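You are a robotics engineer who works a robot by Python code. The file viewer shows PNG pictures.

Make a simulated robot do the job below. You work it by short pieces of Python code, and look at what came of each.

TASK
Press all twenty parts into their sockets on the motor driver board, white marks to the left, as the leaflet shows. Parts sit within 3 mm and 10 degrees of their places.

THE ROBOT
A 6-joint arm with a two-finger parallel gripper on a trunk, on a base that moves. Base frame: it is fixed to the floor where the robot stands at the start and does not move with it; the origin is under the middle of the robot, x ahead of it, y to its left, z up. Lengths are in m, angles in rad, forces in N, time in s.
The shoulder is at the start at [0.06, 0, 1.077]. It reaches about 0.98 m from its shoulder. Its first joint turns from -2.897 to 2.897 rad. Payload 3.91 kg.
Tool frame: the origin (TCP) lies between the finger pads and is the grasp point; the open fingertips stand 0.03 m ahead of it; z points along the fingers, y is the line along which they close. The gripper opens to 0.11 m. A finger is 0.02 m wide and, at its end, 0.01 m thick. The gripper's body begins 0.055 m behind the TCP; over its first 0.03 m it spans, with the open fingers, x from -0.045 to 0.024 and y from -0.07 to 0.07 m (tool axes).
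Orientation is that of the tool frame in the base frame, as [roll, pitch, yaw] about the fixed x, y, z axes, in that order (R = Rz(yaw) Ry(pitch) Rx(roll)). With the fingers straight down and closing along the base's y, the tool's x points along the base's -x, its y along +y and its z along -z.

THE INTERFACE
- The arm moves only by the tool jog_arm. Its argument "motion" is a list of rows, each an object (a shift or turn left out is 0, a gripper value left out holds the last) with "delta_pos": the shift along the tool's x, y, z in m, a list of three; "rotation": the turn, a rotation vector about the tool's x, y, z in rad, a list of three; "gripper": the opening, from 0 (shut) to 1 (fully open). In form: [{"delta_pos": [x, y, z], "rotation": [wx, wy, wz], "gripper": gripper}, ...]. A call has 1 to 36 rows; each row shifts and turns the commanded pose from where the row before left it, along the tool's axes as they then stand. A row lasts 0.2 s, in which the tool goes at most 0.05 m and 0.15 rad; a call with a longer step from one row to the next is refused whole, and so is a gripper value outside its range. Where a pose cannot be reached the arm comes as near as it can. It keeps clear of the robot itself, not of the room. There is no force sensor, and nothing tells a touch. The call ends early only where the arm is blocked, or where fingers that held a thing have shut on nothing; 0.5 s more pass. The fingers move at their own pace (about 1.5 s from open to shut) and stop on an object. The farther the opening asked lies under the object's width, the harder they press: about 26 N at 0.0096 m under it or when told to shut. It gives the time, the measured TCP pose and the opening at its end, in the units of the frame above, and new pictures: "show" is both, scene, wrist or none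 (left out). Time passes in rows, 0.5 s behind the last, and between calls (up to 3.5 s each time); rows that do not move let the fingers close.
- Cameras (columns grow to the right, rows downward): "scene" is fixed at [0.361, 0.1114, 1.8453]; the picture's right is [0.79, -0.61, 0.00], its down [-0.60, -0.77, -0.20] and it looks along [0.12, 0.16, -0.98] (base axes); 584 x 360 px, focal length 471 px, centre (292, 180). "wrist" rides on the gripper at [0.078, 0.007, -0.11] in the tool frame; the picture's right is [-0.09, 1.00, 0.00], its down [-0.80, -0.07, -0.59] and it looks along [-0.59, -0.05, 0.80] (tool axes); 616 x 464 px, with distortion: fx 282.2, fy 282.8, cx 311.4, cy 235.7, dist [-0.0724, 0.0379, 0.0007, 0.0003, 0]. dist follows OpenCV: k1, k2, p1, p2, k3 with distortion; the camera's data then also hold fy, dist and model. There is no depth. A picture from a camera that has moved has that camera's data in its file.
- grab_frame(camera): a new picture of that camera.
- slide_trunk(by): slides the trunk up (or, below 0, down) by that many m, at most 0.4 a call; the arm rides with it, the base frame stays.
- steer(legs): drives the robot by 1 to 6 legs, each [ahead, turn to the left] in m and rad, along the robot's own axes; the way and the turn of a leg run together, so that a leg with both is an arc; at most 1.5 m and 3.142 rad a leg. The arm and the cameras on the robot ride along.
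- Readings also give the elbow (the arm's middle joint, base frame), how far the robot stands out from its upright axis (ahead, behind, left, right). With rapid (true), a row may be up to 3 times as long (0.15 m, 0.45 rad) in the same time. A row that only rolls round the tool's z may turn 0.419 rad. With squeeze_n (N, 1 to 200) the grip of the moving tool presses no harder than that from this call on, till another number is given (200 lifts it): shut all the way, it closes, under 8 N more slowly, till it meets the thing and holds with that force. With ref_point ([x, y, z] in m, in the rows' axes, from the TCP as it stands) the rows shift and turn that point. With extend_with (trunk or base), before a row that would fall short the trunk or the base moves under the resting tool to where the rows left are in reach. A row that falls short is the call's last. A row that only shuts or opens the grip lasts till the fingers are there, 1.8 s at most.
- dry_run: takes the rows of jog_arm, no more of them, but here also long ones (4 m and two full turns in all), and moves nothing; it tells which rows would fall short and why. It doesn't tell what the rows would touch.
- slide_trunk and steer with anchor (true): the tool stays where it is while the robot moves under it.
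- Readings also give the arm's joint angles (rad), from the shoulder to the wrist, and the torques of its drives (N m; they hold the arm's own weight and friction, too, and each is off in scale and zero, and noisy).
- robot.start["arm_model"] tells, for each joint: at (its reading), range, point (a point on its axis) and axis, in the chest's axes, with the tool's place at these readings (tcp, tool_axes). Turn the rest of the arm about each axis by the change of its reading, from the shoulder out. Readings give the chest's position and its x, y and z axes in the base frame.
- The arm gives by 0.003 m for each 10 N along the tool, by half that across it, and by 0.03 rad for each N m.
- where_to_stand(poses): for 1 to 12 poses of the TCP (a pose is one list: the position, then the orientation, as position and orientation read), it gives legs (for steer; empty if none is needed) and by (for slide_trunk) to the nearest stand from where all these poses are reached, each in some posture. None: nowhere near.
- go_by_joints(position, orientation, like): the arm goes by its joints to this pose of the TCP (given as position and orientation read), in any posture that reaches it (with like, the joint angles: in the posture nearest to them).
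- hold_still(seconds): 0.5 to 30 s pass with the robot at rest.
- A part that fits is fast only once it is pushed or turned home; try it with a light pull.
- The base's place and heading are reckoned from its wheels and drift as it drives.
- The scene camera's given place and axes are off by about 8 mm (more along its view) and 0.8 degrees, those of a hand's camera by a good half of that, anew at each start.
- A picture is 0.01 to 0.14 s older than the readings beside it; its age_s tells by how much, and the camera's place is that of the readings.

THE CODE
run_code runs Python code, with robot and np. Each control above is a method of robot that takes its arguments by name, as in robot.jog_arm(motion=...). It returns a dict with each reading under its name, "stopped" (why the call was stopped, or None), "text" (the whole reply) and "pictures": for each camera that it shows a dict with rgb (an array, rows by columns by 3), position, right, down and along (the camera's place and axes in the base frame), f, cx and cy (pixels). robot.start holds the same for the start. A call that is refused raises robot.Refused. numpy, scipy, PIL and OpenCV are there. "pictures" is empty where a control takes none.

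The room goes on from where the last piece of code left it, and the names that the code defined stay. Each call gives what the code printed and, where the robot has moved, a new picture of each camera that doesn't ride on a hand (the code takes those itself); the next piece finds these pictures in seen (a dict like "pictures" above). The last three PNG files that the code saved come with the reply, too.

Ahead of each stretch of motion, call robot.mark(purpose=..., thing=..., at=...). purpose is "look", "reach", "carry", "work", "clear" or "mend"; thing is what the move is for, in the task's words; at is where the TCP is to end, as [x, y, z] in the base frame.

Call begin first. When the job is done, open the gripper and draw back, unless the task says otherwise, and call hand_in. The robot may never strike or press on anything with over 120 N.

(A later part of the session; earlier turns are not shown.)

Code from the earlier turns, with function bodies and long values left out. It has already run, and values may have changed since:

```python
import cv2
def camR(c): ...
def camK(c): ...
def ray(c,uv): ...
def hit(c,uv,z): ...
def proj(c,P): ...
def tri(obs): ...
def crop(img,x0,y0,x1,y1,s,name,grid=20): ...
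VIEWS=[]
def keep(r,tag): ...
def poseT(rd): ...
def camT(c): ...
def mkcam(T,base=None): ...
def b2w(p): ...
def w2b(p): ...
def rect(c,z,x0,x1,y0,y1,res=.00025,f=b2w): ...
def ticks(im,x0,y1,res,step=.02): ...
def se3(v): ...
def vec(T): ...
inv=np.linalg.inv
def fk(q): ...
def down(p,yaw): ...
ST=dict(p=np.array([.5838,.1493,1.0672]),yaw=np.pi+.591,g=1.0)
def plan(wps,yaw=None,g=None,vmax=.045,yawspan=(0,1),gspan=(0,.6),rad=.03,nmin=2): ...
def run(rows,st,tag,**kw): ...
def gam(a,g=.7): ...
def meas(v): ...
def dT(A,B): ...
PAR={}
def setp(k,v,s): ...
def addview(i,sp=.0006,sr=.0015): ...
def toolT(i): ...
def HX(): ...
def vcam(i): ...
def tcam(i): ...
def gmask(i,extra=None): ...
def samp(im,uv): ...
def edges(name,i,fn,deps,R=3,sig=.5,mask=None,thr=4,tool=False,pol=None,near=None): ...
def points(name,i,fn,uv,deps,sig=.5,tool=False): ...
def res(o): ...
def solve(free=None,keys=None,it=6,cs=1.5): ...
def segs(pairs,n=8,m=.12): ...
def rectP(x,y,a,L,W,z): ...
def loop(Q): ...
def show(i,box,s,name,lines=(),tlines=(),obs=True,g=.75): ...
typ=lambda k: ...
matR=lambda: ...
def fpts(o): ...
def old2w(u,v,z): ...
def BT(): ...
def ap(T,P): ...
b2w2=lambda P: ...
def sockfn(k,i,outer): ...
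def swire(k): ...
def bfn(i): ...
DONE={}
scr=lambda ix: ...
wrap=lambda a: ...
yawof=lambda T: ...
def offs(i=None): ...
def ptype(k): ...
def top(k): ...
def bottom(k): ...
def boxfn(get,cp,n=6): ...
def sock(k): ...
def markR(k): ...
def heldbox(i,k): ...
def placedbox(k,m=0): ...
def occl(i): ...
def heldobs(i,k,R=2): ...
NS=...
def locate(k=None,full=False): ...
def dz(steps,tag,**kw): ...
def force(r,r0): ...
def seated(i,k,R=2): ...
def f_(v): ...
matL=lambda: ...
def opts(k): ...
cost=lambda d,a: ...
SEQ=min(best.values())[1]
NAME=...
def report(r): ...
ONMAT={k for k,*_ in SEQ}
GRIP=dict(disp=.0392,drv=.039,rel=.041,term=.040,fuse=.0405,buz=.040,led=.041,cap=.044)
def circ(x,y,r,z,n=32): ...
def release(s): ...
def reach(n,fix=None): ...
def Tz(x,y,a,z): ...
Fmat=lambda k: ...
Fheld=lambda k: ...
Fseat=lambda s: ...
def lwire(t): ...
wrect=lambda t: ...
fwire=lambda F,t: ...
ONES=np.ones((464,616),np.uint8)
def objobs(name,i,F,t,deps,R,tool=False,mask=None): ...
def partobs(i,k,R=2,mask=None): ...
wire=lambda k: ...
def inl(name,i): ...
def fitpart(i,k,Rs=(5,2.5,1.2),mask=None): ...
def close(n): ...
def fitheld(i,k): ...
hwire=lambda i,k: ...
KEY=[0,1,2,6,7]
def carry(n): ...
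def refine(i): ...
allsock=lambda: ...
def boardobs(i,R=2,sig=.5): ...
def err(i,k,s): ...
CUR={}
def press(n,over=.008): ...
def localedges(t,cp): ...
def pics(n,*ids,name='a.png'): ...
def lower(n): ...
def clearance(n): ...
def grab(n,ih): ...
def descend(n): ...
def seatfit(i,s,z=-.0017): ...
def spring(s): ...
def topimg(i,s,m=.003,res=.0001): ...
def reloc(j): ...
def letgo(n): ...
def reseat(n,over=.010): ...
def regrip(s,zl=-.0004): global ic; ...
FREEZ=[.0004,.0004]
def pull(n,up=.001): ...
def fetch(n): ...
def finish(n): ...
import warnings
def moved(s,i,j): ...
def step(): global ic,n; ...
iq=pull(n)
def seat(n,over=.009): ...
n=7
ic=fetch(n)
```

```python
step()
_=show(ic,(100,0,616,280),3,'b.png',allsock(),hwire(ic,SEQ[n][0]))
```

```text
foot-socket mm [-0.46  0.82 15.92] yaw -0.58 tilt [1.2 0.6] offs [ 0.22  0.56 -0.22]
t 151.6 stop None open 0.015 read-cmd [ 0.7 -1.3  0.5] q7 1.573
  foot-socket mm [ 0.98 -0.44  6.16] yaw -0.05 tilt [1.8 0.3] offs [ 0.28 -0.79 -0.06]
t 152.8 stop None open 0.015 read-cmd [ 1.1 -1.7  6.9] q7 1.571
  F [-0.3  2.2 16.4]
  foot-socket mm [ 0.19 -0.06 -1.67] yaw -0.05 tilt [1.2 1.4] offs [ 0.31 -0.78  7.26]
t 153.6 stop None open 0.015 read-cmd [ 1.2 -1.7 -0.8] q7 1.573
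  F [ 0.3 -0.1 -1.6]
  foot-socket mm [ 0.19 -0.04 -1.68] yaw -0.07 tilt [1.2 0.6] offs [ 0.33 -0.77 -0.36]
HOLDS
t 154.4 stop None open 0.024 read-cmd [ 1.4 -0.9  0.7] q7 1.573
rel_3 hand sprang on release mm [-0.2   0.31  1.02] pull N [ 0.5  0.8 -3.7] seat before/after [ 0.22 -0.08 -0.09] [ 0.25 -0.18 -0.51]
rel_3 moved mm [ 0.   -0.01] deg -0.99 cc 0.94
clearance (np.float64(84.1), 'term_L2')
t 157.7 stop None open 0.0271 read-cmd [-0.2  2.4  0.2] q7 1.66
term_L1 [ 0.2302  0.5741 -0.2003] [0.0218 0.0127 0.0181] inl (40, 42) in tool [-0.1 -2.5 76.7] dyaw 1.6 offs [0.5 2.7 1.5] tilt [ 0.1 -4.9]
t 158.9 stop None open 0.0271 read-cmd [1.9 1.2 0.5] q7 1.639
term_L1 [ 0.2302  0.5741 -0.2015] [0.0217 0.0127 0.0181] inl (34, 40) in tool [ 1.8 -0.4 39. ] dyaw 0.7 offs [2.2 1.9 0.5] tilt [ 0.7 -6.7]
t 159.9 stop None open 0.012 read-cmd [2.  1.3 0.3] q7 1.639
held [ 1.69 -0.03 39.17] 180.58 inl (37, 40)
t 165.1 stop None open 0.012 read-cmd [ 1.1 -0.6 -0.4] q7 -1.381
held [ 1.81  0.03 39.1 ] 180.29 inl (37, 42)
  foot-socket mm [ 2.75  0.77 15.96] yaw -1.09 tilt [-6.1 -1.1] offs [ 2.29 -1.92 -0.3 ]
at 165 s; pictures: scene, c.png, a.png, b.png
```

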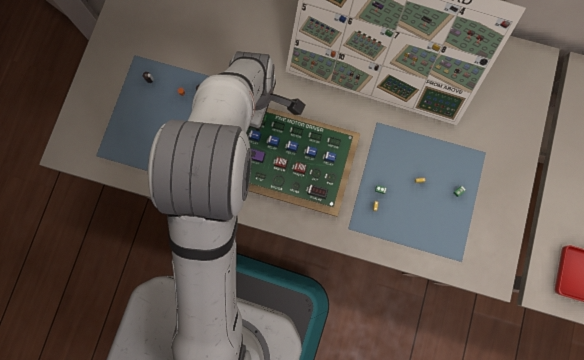

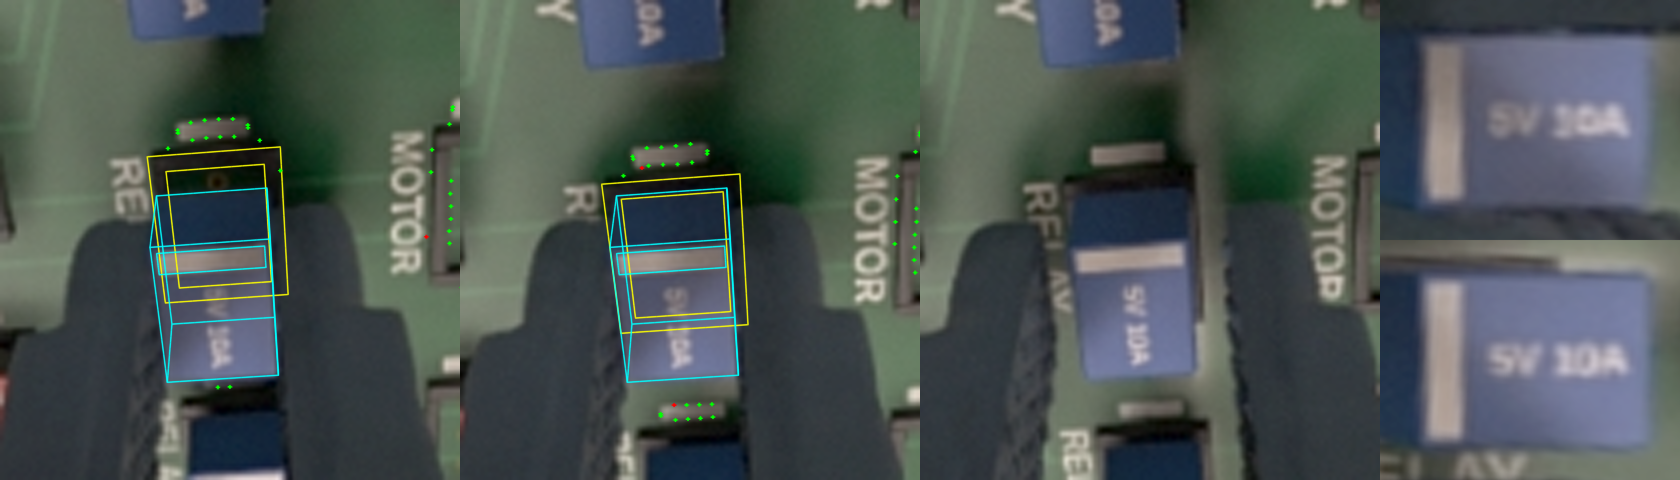

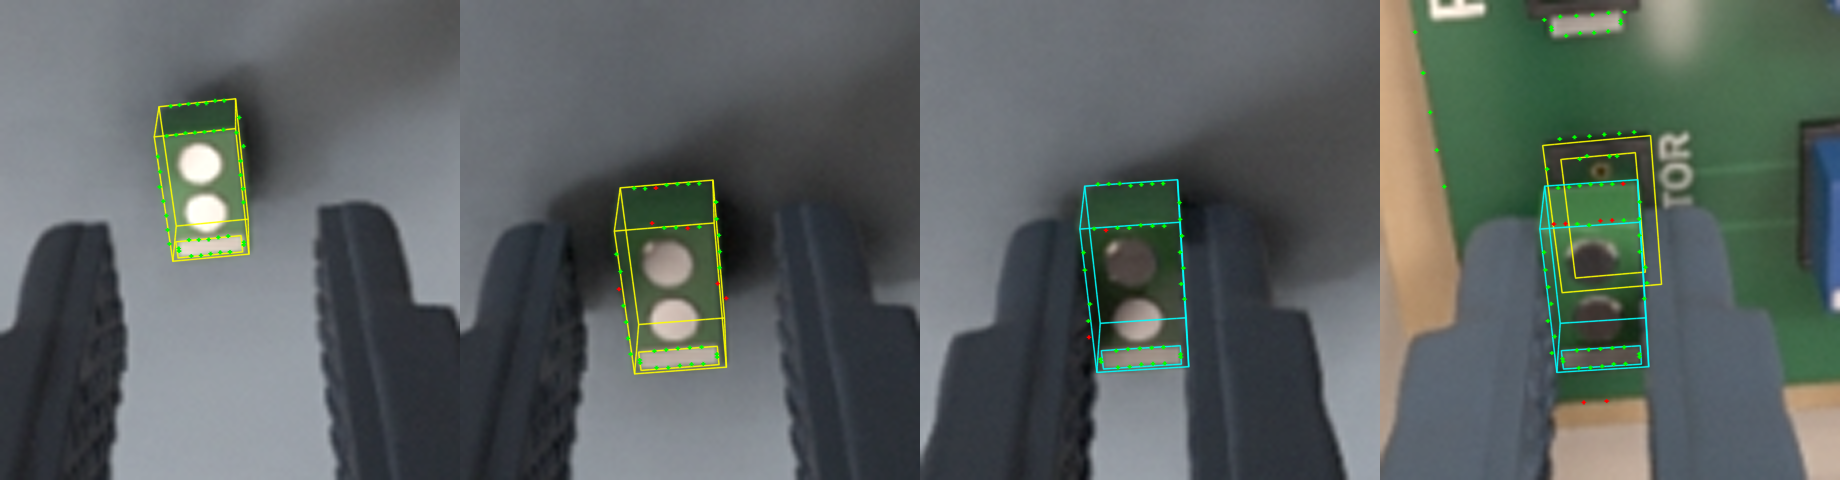

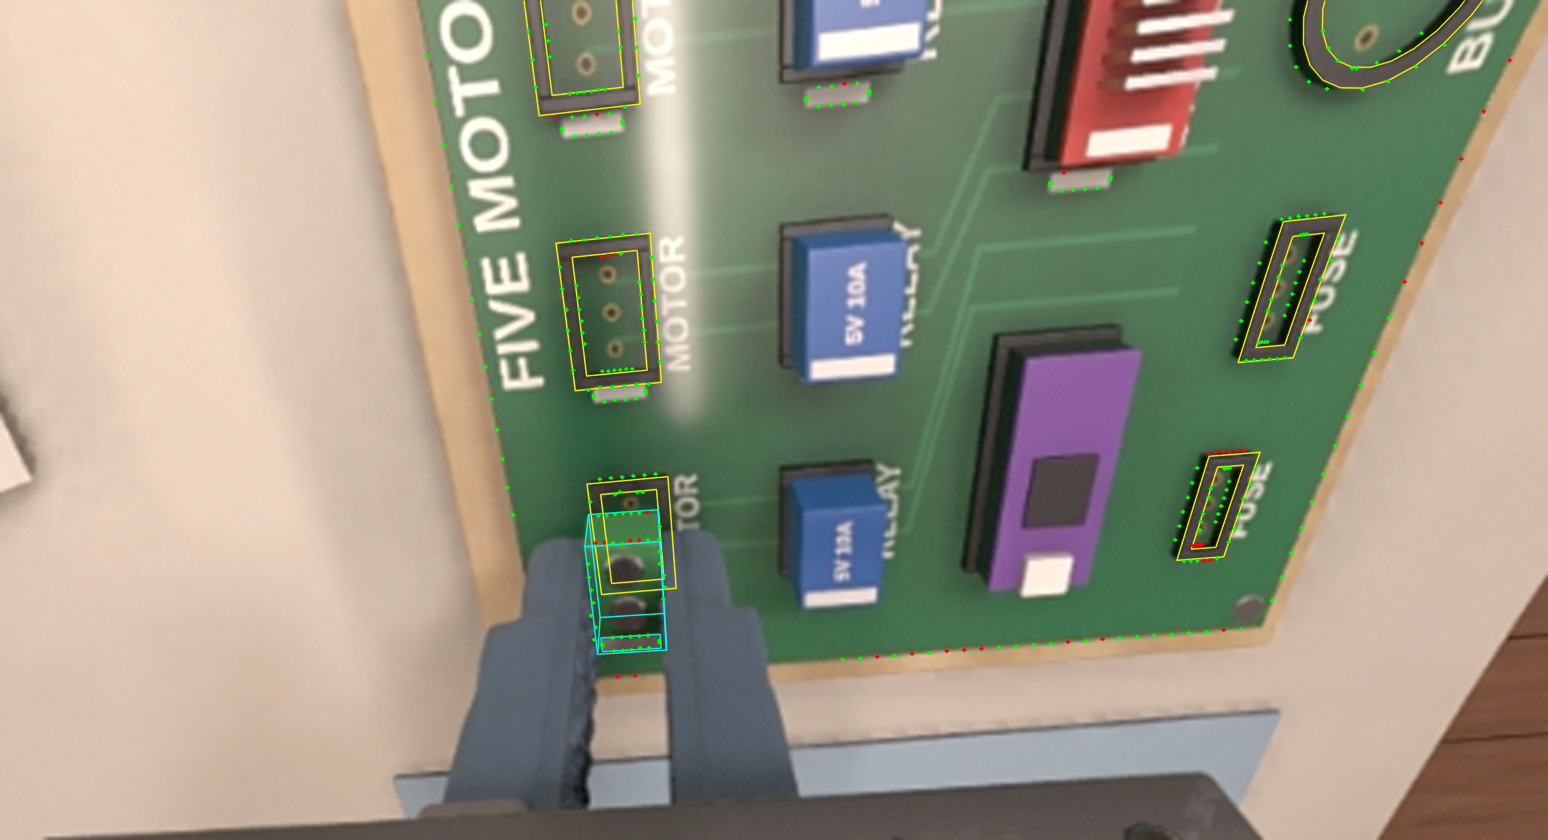

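```python
for q,v in enumerate(VIEWS):
    if v['tag'] in('rel_L1 over rel_1','rel_R3 over rel_4','rel_R1 over rel_5','drv2 over drv_1'): KEY.append(q)
for q in KEY: boardobs(q,1.3)
refine(ic); fitheld(ic,SEQ[n][0]); print(PAR['Bd'],{k:((PAR['s'+k]*1e3-v).round(1)).tolist() for k,v in NS.items()})
GRIP['term']=.0405
step()
```

```text
B [ 0.5107  0.3084 -0.9503  0.8236] X [ 0.0007  0.0023  0.0007 -0.0032  0.0029 -0.0057] z0 [0.8]
held [ 1.74  0.02 39.11] 180.33 inl (38, 42)
[0.2504 0.1696] {'ctrl': [0.1, 0.0], 'drv_1': [0.2, 0.0], 'drv_2': [0.3, 0.1], 'cap_1': [0.2, -0.0], 'cap_2': [0.3, -0.0], 'fuse_1': [0.2, -0.2], 'fuse_2': [-0.0, -0.2], 'buz': [0.1, -0.1], 'led': [0.2, -0.1], 'disp': [0.4, -0.0], 'rel_1': [0.1, 0.1], 'term_1': [0.1, 0.1], 'rel_2': [0.1, 0.1], 'term_2': [0.0, 0.1], 'rel_3': [0.2, 0.1], 'term_3': [0.1, 0.1], 'rel_4': [0.1, 0.1], 'term_4': [0.2, 0.2], 'rel_5': [0.3, 0.1], 'term_5': [0.2, 0.2]}
  foot-socket mm [ 2.64  0.85 15.91] yaw -1.06 tilt [-5.  -0.7] offs [ 2.38 -1.78  0.11]
t 165.9 stop None open 0.012 read-cmd [ 1.  -1.5  1. ] q7 -1.396
  foot-socket mm [ 0.41 -0.49  6.8 ] yaw 0.16 tilt [-5.4  0. ] offs [ 1.41 -1.85  0.91]
t 167.2 stop None open 0.012 read-cmd [ 1.2 -1.1  7.6] q7 -1.395
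  F [-2.  -0.8 15.4]
  foot-socket mm [-0.4  -0.11 -1.99] yaw 0.14 tilt [-4.   0.2] offs [ 1.11 -1.46  7.92]
t 168.1 stop None open 0.012 read-cmd [ 1.2 -1.1 -0.3] q7 -1.393
  F [ 0.1  0.1 -1.4]
  foot-socket mm [-0.4  -0.11 -1.94] yaw 0.13 tilt [-5.  -0.9] offs [ 1.11 -1.45  0.01]
HOLDS
t 168.9 stop None open 0.0209 read-cmd [ 1.2 -1.1  0.7] q7 -1.393
term_1 hand sprang on release mm [-0.02  0.17  1.06] pull N [-0.1  0.7 -2.5] seat before/after [-0.31 -0.09 -0.9 ] [-0.43 -0.04  0.43]
term_1 moved mm [-0.15  0.1 ] deg -0.36 cc 0.82
clearance (np.float64(12.6), 'term_L2')
t 171.2 stop None open 0.0268 read-cmd [0.1 0.9 0.2] q7 -0.23
term_L3 [0.3233 0.4359 1.3866] [0.0222 0.0128 0.0178] inl (41, 41) in tool [-0.   1.5 75.8] dyaw -0.1 offs [ 1.4 -0.1  0.9] tilt [-0.4  0.1]
t 172.4 stop None open 0.0268 read-cmd [ 1.  -0.1  0.1] q7 -0.222
term_L3 [0.3233 0.4358 1.394 ] [0.0222 0.0128 0.0178] inl (41, 41) in tool [ 0.6  1.9 40. ] dyaw 0.8 offs [2.8 0.3 0.4] tilt [-0.4 -1.7]
t 173.2 stop None open 0.012 read-cmd [ 1.   0.  -0.1] q7 -0.222
held [ 0.31  0.04 39.85] 180.37 inl (37, 39)
t 176.0 stop None open 0.0119 read-cmd [ 1.5 -2.6  1.5] q7 -1.548
held [ 0.11  0.03 39.95] 180.38 inl (38, 41)
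  foot-socket mm [ 2.59  0.22 17.34] yaw -0.83 tilt [-1.  -7.3] offs [ 1.81 -2.37  1.24]
at 176 s; pictures: scene, c.png, a.png
```

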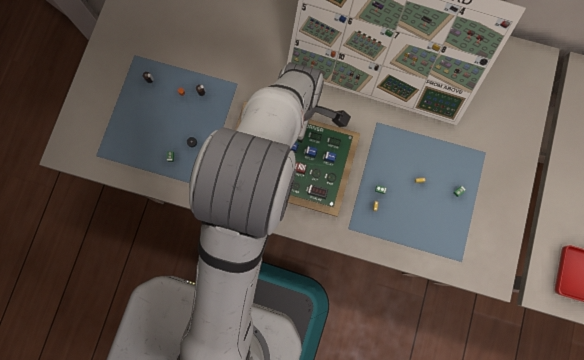

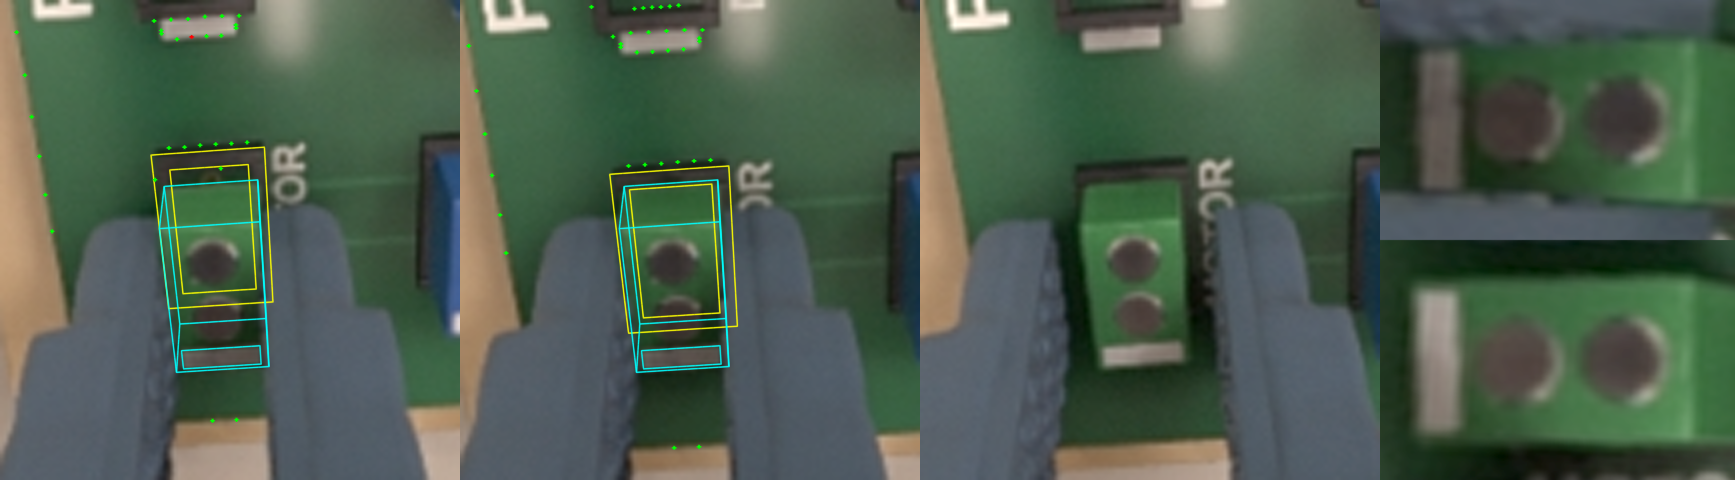

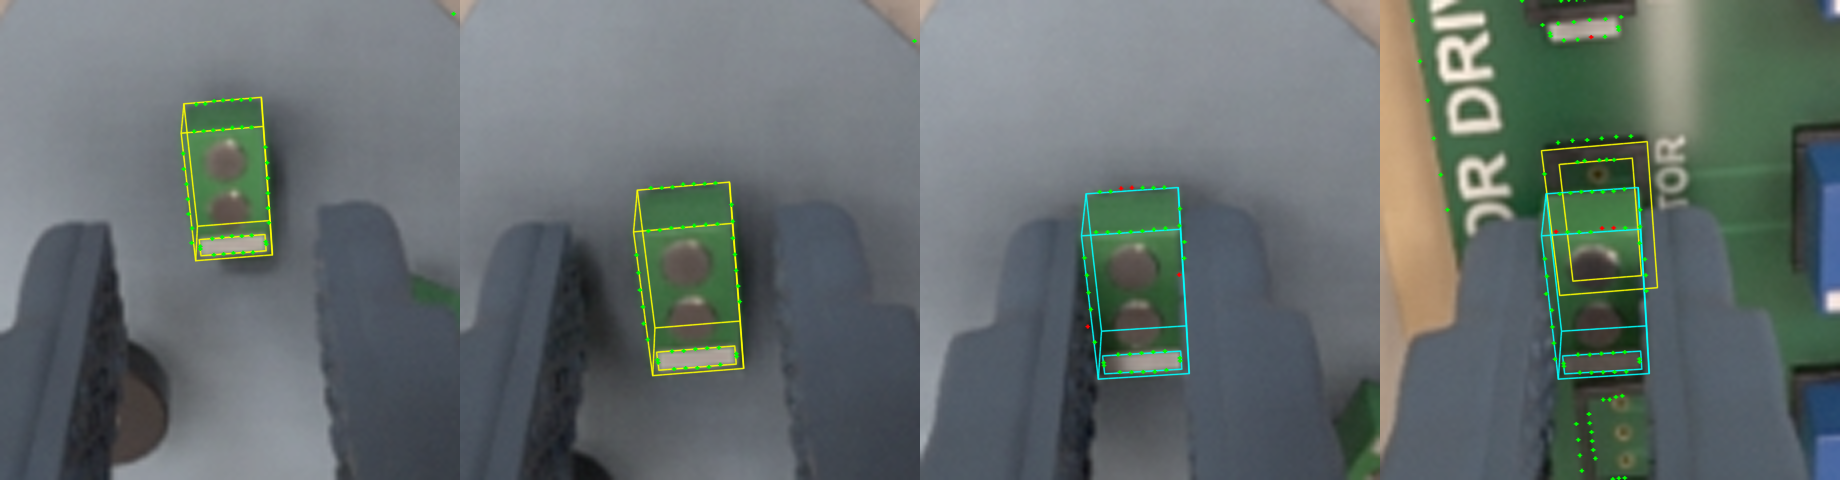

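```python
OFF=np.array([.0013,-.0015,.0006])
step()
```

```text
foot-socket mm [ 2.59  0.22 17.34] yaw -0.83 tilt [-1.  -7.3] offs [ 1.81 -2.37  1.24]
t 176.8 stop None open 0.0119 read-cmd [ 2.9 -3.5  1.6] q7 -1.574
  foot-socket mm [1.57 0.44 5.85] yaw -0.13 tilt [-7.5 -2.2] offs [ 2.56 -2.76  1.09]
t 178.2 stop None open 0.0119 read-cmd [ 1.  -2.4  8.1] q7 -1.564
  F [ 2.4  2.2 14.7]
  foot-socket mm [-0.63 -0.01 -2.21] yaw -0.18 tilt [0.7 0.7] offs [ 1.85 -2.07  7.88]
t 179.1 stop None open 0.0119 read-cmd [ 1.1 -2.4  0.3] q7 -1.564
  F [ 2.3 -0.3  1.5]
  foot-socket mm [-0.63 -0.   -2.21] yaw -0.17 tilt [1.3 1.2] offs [ 1.85 -2.08  0.17]
HOLDS
t 179.7 stop None open 0.0211 read-cmd [ 1.6 -2.  -0.4] q7 -1.562
term_3 hand sprang on release mm [-1.09 -0.07 -0.14] pull N [ 2.6  0.4 -0.2] seat before/after [-0.35 -0.04 -0.55] [-0.24 -0.01 -0.41]
term_3 moved mm [0.07 0.7 ] deg -5.41 cc 0.65
Traceback (most recent call last):
  File "code60", line 3, in <module>
    step()
    ~~~~^^
  File "code55", line 11, in step
    finish(n); assert CUR['mv']<.2,'moved on release'
                      ^^^^^^^^^^^^
AssertionError: moved on release
at 180 s; pictures: scene, c.png
```

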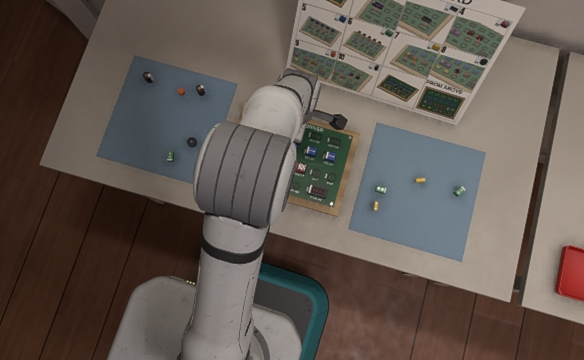

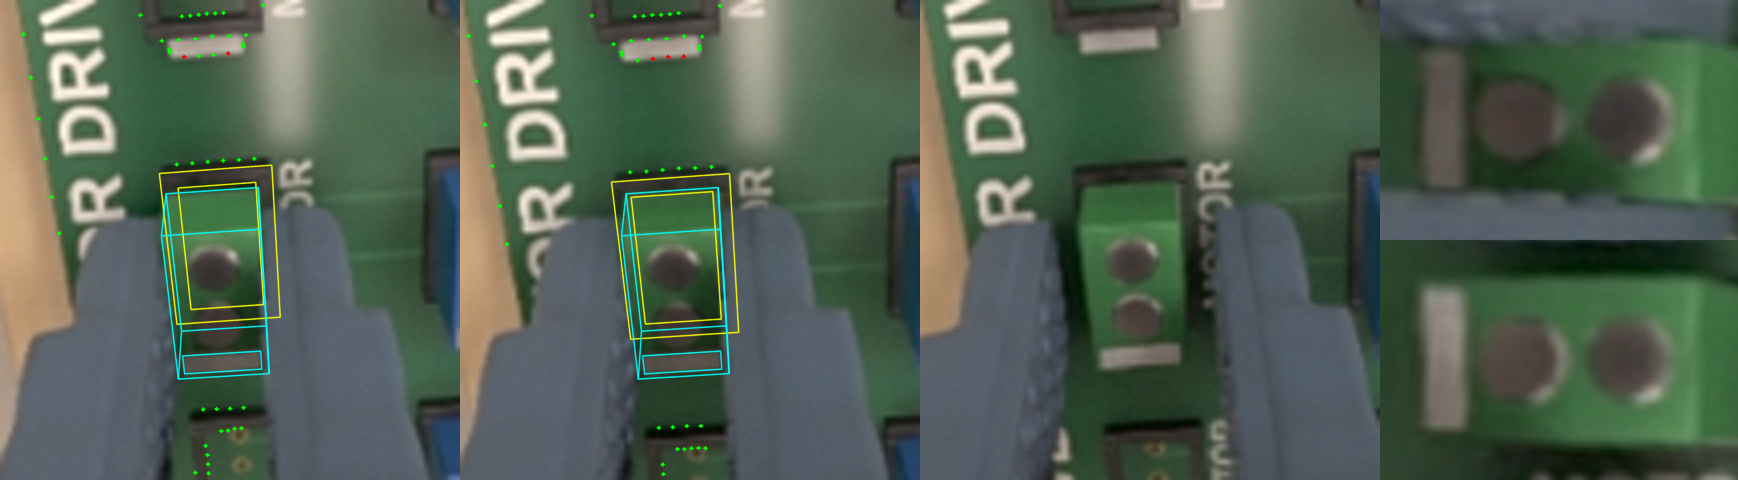

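```python
def feat(a,mode):
    a=a.astype(np.float32)+4
    if mode=='c':
        l=np.log(a); c=l-l.mean(2,keepdims=True); return np.sqrt((cv2.GaussianBlur(c,(0,0),2)**2).sum(2))
    g=np.log(a.mean(2)); return g-cv2.GaussianBlur(g,(0,0),7)
def shift(A,B,mode,my=45,mx=24):
    a,b=feat(A,mode),feat(B,mode); R=cv2.matchTemplate(b[my-12:-my+12,mx-12:-mx+12],a[my:-my,mx:-mx],cv2.TM_CCOEFF_NORMED)
    R=cv2.resize(R,None,fx=5,fy=5,interpolation=cv2.INTER_CUBIC); y,x=np.unravel_index(R.argmax(),R.shape); return (np.array([x-62,62-y])*.02).round(2),round(float(R.max()),2)
def rel_ix(s): return [q for q,v in enumerate(VIEWS) if v['tag']==s+' released'][-1]
for s in DONE:
    j=rel_ix(s); reloc(j); reloc(j-1); A,B=topimg(j-1,s),topimg(j,s); print(s,shift(A,B,'c'),shift(A,B,'l'))
for d in(-1,0):
    A,B=topimg(rel_ix('term_3')+d,'term_3'),topimg(rel_ix('term_1')+d,'term_1'); print('term_1 against term_3',d,shift(A,B,'c'),shift(A,B,'l'))
for s in('rel_1','rel_2','rel_4','rel_5'):
    A,B=topimg(rel_ix('rel_3'),'rel_3'),topimg(rel_ix(s),s); print(s,'against rel_3',shift(A,B,'c'),shift(A,B,'l'))
```

```text
ctrl (array([-0.14,  0.04]), 0.94) (array([-0.02, -0.04]), 0.86)
disp (array([-0.16,  0.06]), 0.97) (array([-0.04, -0.06]), 0.93)
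drv_2 (array([-0.06,  0.04]), 0.97) (array([-0.08, -0.08]), 0.94)
drv_1 (array([ 0.06, -0.02]), 0.97) (array([0.04, 0.14]), 0.86)
rel_1 (array([-0.02,  0.04]), 0.98) (array([-0.04,  0.04]), 0.92)
rel_2 (array([-0.04, -0.02]), 0.98) (array([-0.04, -0.04]), 0.94)
rel_4 (array([-0.16, -0.04]), 0.94) (array([-0.06, -0.02]), 0.91)
rel_5 (array([ 0.04, -0.06]), 0.96) (array([-0.04, -0.06]), 0.93)
rel_3 (array([-0.06,  0.04]), 0.96) (array([-0.02,  0.04]), 0.89)
term_1 (array([-0.08, -0.04]), 0.98) (array([-0.14, -0.06]), 0.84)
term_3 (array([ 0.08, -0.04]), 0.97) (array([ 0.08, -0.14]), 0.7)
term_1 against term_3 -1 (array([-0.16, -0.04]), 0.97) (array([-0.16, -0.14]), 0.78)
term_1 against term_3 0 (array([-0.28, -0.06]), 0.99) (array([-0.42, -0.04]), 0.83)
rel_1 against rel_3 (array([ 0.08, -0.02]), 0.97) (array([0.06, 0.02]), 0.89)
rel_2 against rel_3 (array([ 0.04, -0.04]), 0.98) (array([ 0.06, -0.04]), 0.92)
rel_4 against rel_3 (array([0.06, 0.02]), 0.98) (array([ 0.02, -0.04]), 0.87)
rel_5 against rel_3 (array([0.06, 0.02]), 0.98) (array([ 0.04, -0.02]), 0.89)
at 180 s; pictures: none, as the robot has not moved
```

```python
def moved(s,i,j):
    A,B=topimg(i,s),topimg(j,s); my=45 if typ(s)!='fuse' else 38; c,l=shift(A,B,'c',my),shift(A,B,'l',my); CUR['mv']=np.linalg.norm((c[0]+l[0])/2); print(s,'moved mm',c,l); return np.vstack([A,B])
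def pull(n,up=.0012):
    k,s,yp,f=SEQ[n]; oz=np.mean(FREEZ[-5:]); D=offs(CUR['ip'])[0][2]-(oz-up)
    r=dz([D*.42,D*.33,D*.17,D*.08],k+' pull'); F=force(r,CUR['r0']); print('  F',F); i=locate(k); e,ea=err(i,k,s)
    ok=np.linalg.norm(e-CUR['ep'])<.00015; print('HOLDS' if ok else 'CAME FREE'); CUR['ok']=ok; return i
print(FREEZ); OFF=np.array([.001,-.001,.0005])
n=10; ic=fetch(n)
```

```text
[0.0004, 0.0004, np.float64(0.0015580161894632738), np.float64(0.0006638449972914406), np.float64(0.0010673705038727332), np.float64(3.244365425791873e-05)]
clearance (np.float64(11.6), 'buz')
t 182.8 stop None open 0.0268 read-cmd [ 2.1 -0.4  0.1] q7 0.34
term_L2 [ 0.2986  0.4766 -2.2285] [0.0223 0.0128 0.0177] inl (40, 41) in tool [ 1.3  2.7 74.4] dyaw 1.1 offs [ 2.6 -0.9 -0.4] tilt [-2.4 -0.4]
t 184.3 stop None open 0.0268 read-cmd [ 2.7 -0.8  0.6] q7 0.335
term_L2 [ 0.2986  0.4766 -2.2311] [0.0222 0.0128 0.0178] inl (40, 40) in tool [ 0.6  0.4 41.2] dyaw 0.4 offs [ 2.4 -0.5  0.3] tilt [-2.1 -0.9]
t 185.1 stop None open 0.0119 read-cmd [ 2.8 -0.7  0.4] q7 0.335
held [ 0.44  0.06 41.4 ] -0.33 inl (38, 40)
t 189.4 stop None open 0.0119 read-cmd [ 0.9 -1.2 -0.6] q7 1.67
held [ 0.37  0.2  41.35] -0.55 inl (39, 41)
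  foot-socket mm [-0.26  0.09 15.18] yaw 0.11 tilt [-5.2 -1.8] offs [ 0.82 -0.75 -0.37]
at 189 s; pictures: scene, a.png
```

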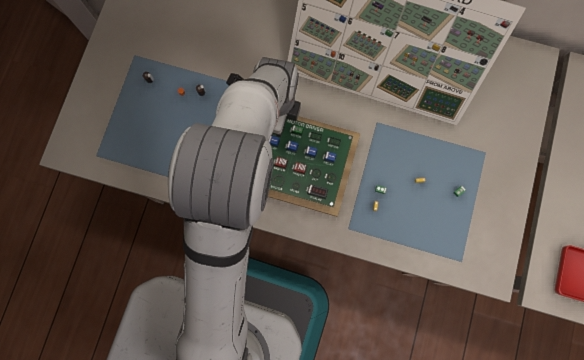

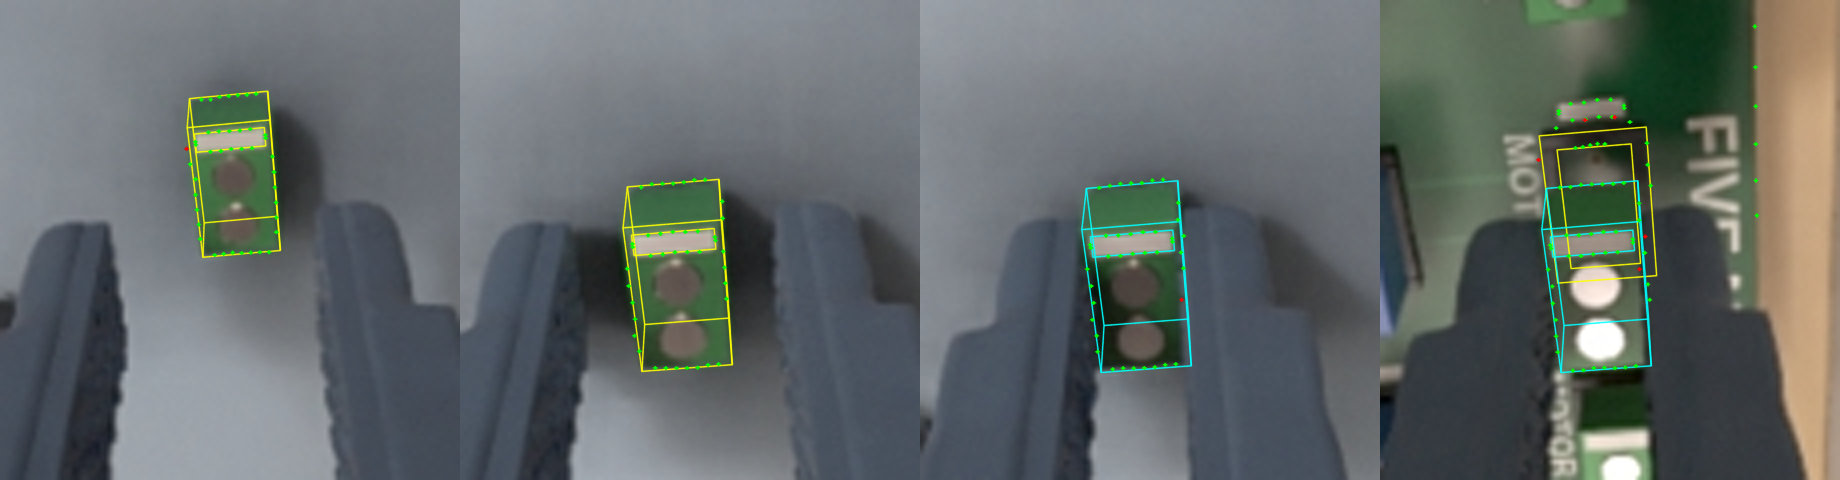

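```python
step()
k,s,yp,f=SEQ[12]; print('fuse2 beside',k,ap(inv(Tz(*PAR['p'+k][:2],yp,PAR['z0'][0])),top('fuse2'))*1e3)
c=tcam(2)
for uv in[(357,175.5),(363,186),(366.7,199),(377,201),(385,225)]:
    d=ray(c,uv)[0]; P=c['position']+d*(.01-c['position'][0])/d[0]; print('finger thickness',round((P[1]-.0179)*1e3,1),'at z',round(P[2]*1e3,1))
```

```text
foot-socket mm [-0.26  0.09 15.18] yaw 0.11 tilt [-5.2 -1.8] offs [ 0.82 -0.75 -0.37]
t 190.2 stop None open 0.0119 read-cmd [ 1.  -0.5 -1.1] q7 1.67
  foot-socket mm [-0.36  0.72  5.8 ] yaw 0.14 tilt [-6.2 -1.7] offs [ 1.24 -0.13 -0.56]
t 191.3 stop None open 0.0119 read-cmd [ 1.2 -1.3  6.5] q7 1.667
  F [-0.5  3.  11.5]
  foot-socket mm [ 0.29  0.19 -1.58] yaw 0.16 tilt [-0.6  3.8] offs [ 1.42 -0.46  6.86]
t 192.3 stop None open 0.0119 read-cmd [ 1.2 -1.2 -0.8] q7 1.672
  F [-1.   3.9 -3.7]
  foot-socket mm [ 0.29  0.18 -1.52] yaw 0.16 tilt [0.  1.3] offs [ 1.4  -0.44 -0.4 ]
HOLDS
t 193.1 stop None open 0.021 read-cmd [1.  0.2 0.4] q7 1.669
term_2 hand sprang on release mm [ 0.11 -0.09  0.6 ] pull N [-1.4  3.5 -3.4] seat before/after [0.46 0.14 0.39] [ 0.37 -0.31 -1.84]
term_2 moved mm (array([-0.12, -0.06]), 0.98) (array([-0.06, -0.02]), 0.96)
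clearance (np.float64(50.7), 'fuse1')
t 196.8 stop None open 0.0269 read-cmd [-1.3 -3.8  1.6] q7 -0.045
term_R2 [0.7612 0.0107 0.0429] [0.0223 0.0128 0.0178] inl (42, 42) in tool [-2.2  4.3 77.6] dyaw 3.9 offs [-2.2 -4.4  2.9] tilt [ 1.4 -0.8]
t 198.2 stop None open 0.0269 read-cmd [-1.6 -3.4  1.6] q7 -0.103
term_R2 [0.7612 0.0107 0.04  ] [0.0223 0.0128 0.0178] inl (41, 42) in tool [-0.8  0.1 39.3] dyaw 0.0 offs [-2.5 -3.7  1.6] tilt [ 0.6 -0.7]
t 199.0 stop None open 0.0119 read-cmd [-2.8 -3.9  2.1] q7 -0.105
held [-1.63  0.14 38.99] 179.96 inl (35, 40)
t 203.7 stop None open 0.0118 read-cmd [ 1.1 -1.6  1.1] q7 -1.737
held [-2.16 -0.07 39.4 ] 180.34 inl (36, 42)
  foot-socket mm [ 0.57 -0.5  16.5 ] yaw -0.67 tilt [-4.2 -3.1] offs [ 1.09 -2.29  1.4 ]
fuse2 beside term_R1 [[ -5.6484 -50.0696  19.1804]
 [  1.3344 -49.3218  19.1804]
 [ -0.7949 -29.438   19.1804]
 [ -7.7776 -30.1857  19.1804]]
finger thickness 8.8 at z 29.0
finger thickness 10.1 at z 16.4
finger thickness 9.9 at z 3.3
finger thickness 14.2 at z 0.9
finger thickness 13.8 at z -18.2
at 204 s; pictures: scene, c.png, a.png
```

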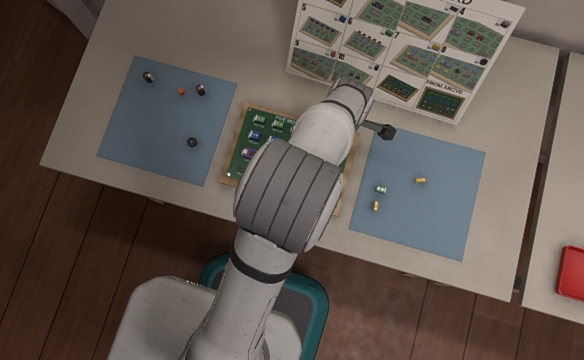

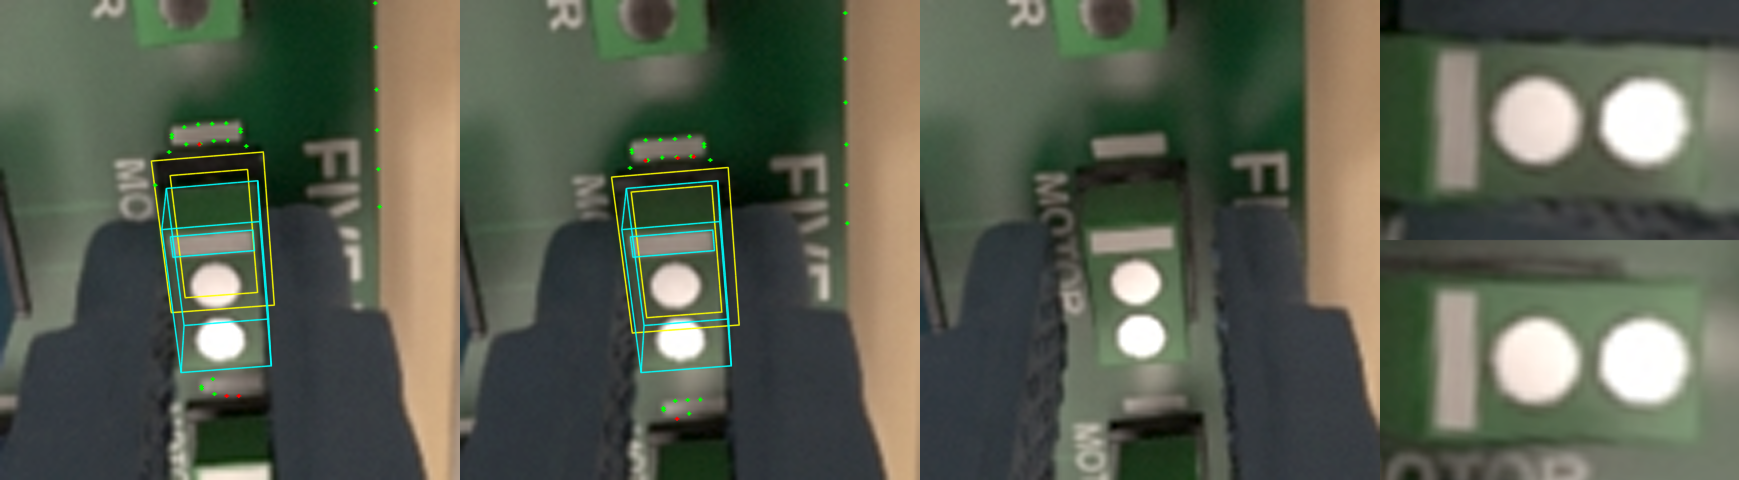

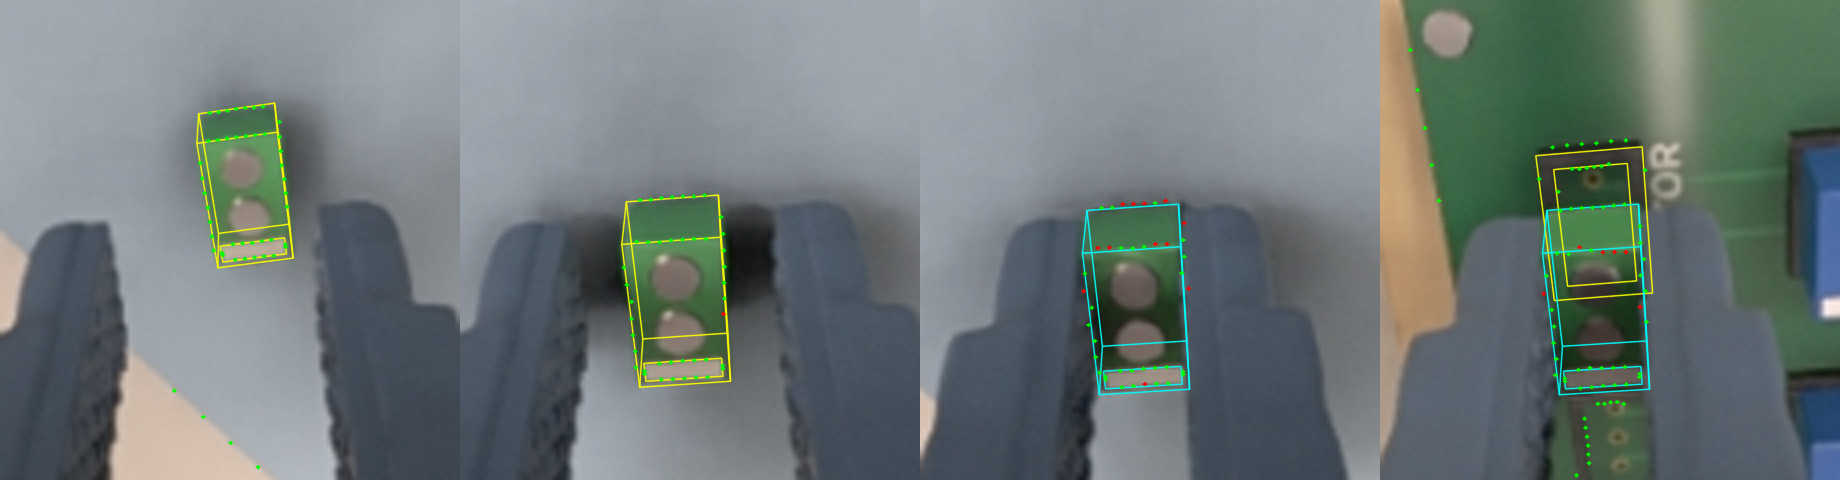

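```python
def clearance(n):
    k,s,yp,f=SEQ[n]; T=inv(Tz(*PAR['p'+k][:2],yp,0)); w=PAR[typ(k)][1]/2+.007+.011; out=[]
    for o in ONMAT-{k}:
        P=ap(T,segs(loop(top(o)),8,0)[0]); out.append((round(1e3*np.hypot(np.maximum(np.abs(P[:,0])-.011,0),np.maximum(np.abs(P[:,1])-w,0)).min(),1),o))
    return min(out) if out else (99,None)
def offmodel(p):
    ids=[q for q in range(len(VIEWS)-48,len(VIEWS)) if 'v%d'%q in PAR and any(w in VIEWS[q]['tag'] for w in('hover','around',' over ',' low','released'))]
    u=lambda P:[1,ap(inv(BT()),[P[0],P[1],0])[0]]
    return np.array(u(p))@np.linalg.lstsq(np.array([u(VIEWS[q]['cmd'][:3,3]) for q in ids]),np.array([offs(q)[0] for q in ids]),rcond=None)[0]
def reach(n,fix=None):
    k,s,yp,f=SEQ[n]; x,y,a=PAR['p'+k]; p_=ST['p']; t=typ(k); zh=PAR['z0'][0]+.03+PAR[t][2]+.027; zt=.912 if n<18 else .924; c=np.array([x,y,zh])-offmodel([x,y])
    if t not in('buz','led'): yp+=(a-yp+np.pi/2)%np.pi-np.pi/2
    rows,st=plan([[p_[0],p_[1],zt],[c[0],c[1],zt],c],yaw=yp,g=(PAR[t][1]+.014)/.11,yawspan=(.14,.95),gspan=(.3,1),rad=.022)
    d=robot.dry_run(motion=rows)['text']; assert 'every row' in d,d
    robot.mark(purpose='reach',thing=NAME[t],at=[x,y,PAR['z0'][0]+GRIP[t]])
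    r=run(rows,st,k+' hover'); addview(len(VIEWS)-1); return len(VIEWS)-1
def step():
    global n,ic,OFF
    finish(n); assert CUR['mv']<.2,'moved on release'
    n+=1; OFF=offmodel(sock(SEQ[n][1])); ic=fetch(n)
step()
```

```text
foot-socket mm [ 0.57 -0.5  16.5 ] yaw -0.67 tilt [-4.2 -3.1] offs [ 1.09 -2.29  1.4 ]
t 204.5 stop None open 0.0118 read-cmd [ 2.  -0.6  0.6] q7 -1.744
  foot-socket mm [0.05 0.71 5.9 ] yaw -0.18 tilt [-5.  -4.2] offs [ 1.75 -1.63  1.3 ]
t 205.8 stop None open 0.0118 read-cmd [-0.4 -1.   8.1] q7 -1.751
  F [-0.7  7.4 12.3]
  foot-socket mm [-0.71 -0.03 -2.  ] yaw -0.16 tilt [1.3 3.3] offs [ 1.13 -1.22  8.3 ]
t 206.7 stop None open 0.0118 read-cmd [-0.4 -1.  -0.7] q7 -1.749
  F [-1.2  5.4 -2.3]
  foot-socket mm [-0.7  -0.01 -1.96] yaw -0.14 tilt [-0.6  1.6] offs [ 1.17 -1.2  -0.45]
HOLDS
t 207.5 stop None open 0.0207 read-cmd [ 0.7 -1.5 -0.1] q7 -1.744
term_5 hand sprang on release mm [ 0.35 -0.95  0.79] pull N [-1.3  6.1 -3.3] seat before/after [-0.39 -0.03 -1.2 ] [-0.37 -0.    0.26]
term_5 moved mm (array([-0.04,  0.14]), 0.98) (array([0.  , 0.12]), 0.8)
clearance (np.float64(5.0), 'fuse2')
t 209.3 stop None open 0.0269 read-cmd [-1.2 -0.6  1.2] q7 -2.035
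term_R1 [ 0.6244  0.1236 -0.929 ] [0.0222 0.0128 0.0178] inl (37, 40) in tool [ 0.1  0.5 76. ] dyaw 1.0 offs [-0.2 -1.2  1.9] tilt [-3.5 -2.1]
t 210.5 stop None open 0.0269 read-cmd [ 0.2 -0.4  0.2] q7 -2.042
term_R1 [ 0.6244  0.1236 -0.932 ] [0.0222 0.0128 0.0178] inl (40, 40) in tool [ 0.1  0.1 37.6] dyaw 0.3 offs [-0.4 -1.2 -0.9] tilt [-5.1 -3.6]
Traceback (most recent call last):
  File "code64", line 21, in step
    n+=1; OFF=offmodel(sock(SEQ[n][1])); ic=fetch(n)
                                            ~~~~~^^^
  File "code54", line 12, in fetch
    return grab(n,ih)
  File "code40", line 20, in grab
    try: ia=descend(n); ig=close(n); ONMAT.discard(k); ic=carry(n); err(ic,k,s)
            ~~~~~~~^^^
  File "code41", line 9, in descend
    assert r['stopped'] is None and abs(pt[0])<.003 and abs(pt[1])<.0025 and good>=20 and pt[2]>.0385,'check before closing'
           ^^^^^^^^^^^^^^^^^^^^^^^^^^^^^^^^^^^^^^^^^^^^^^^^^^^^^^^^^^^^^^^^^^^^^^^^^^^^^^^^^^^^^^^^^^
AssertionError: check before closing
at 211 s; pictures: scene, c.png, a.png
```

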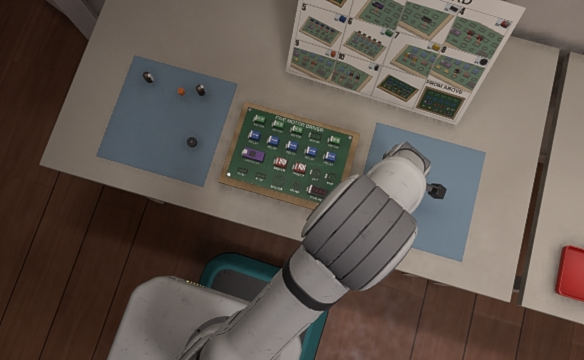

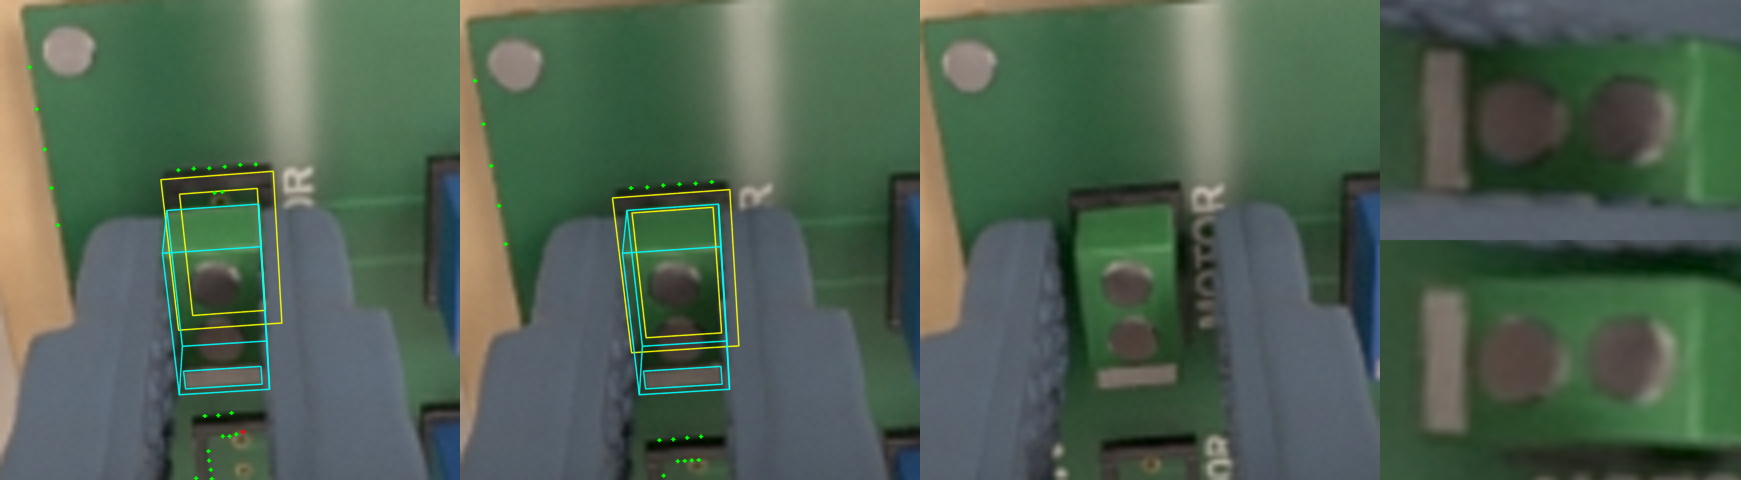

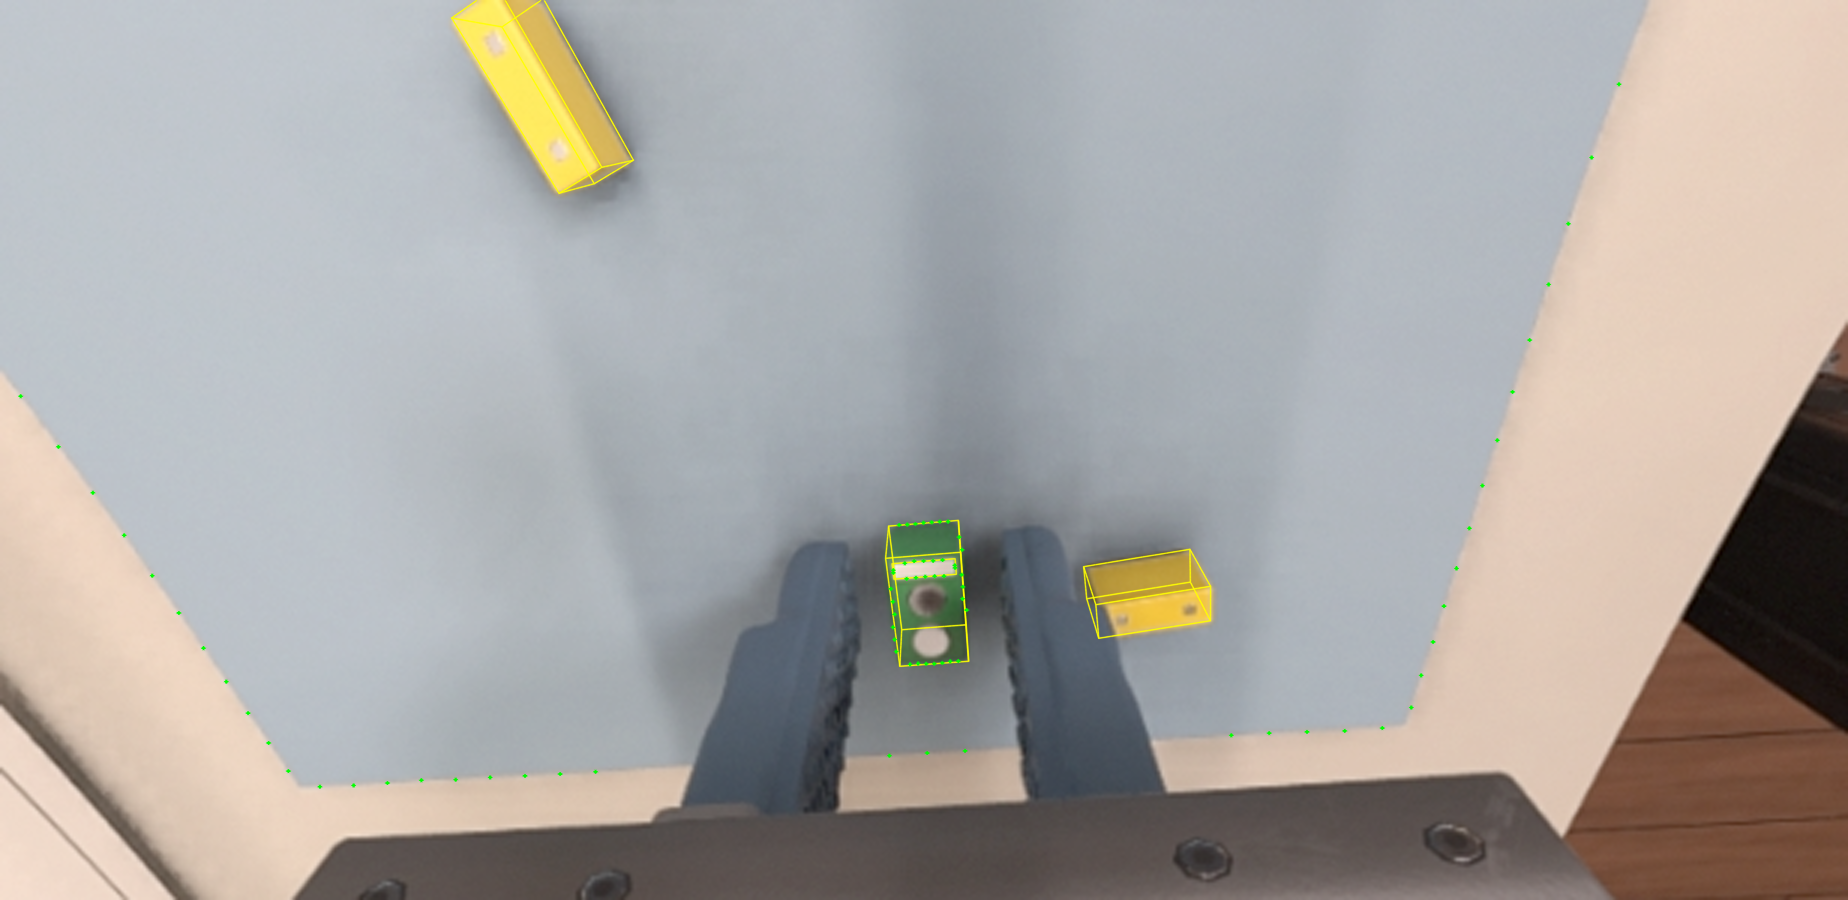

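```python
k,s=SEQ[n][:2]
r=dz([.0018],k+' around'); ia=len(VIEWS)-1; addview(ia); pt,_=fitpart(ia,k,(3,2,1.2),ONES); assert pt[2]>.0385
ig=close(n); ONMAT.discard(k); ic=carry(n); err(ic,k,s); pics(n,CUR['ih'],ia,ig,ic)
GRIP['fuse']=.0412
```

```text
t 211.1 stop None open 0.0269 read-cmd [-0.7 -0.7  0.3] q7 -2.04
term_R1 [ 0.6245  0.1236 -0.9382] [0.0222 0.0128 0.0178] inl (36, 40) in tool [ 0.1  0.2 39.8] dyaw -0.0 offs [-0.2 -1.1 -0.6] tilt [-3.1 -2.6]
t 211.8 stop None open 0.012 read-cmd [-0.6 -0.6 -0. ] q7 -2.04
held [-0.1  -0.06 39.85] 0.12 inl (37, 40)
t 218.2 stop None open 0.012 read-cmd [ 1.2 -1.5  0.6] q7 1.496
held [-0.23  0.03 39.96] -0.01 inl (31, 37)
  foot-socket mm [ 0.08  0.41 16.37] yaw -0.11 tilt [-0.7 -3. ] offs [ 0.94 -1.02  1.06]
at 218 s; pictures: scene, a.png
```

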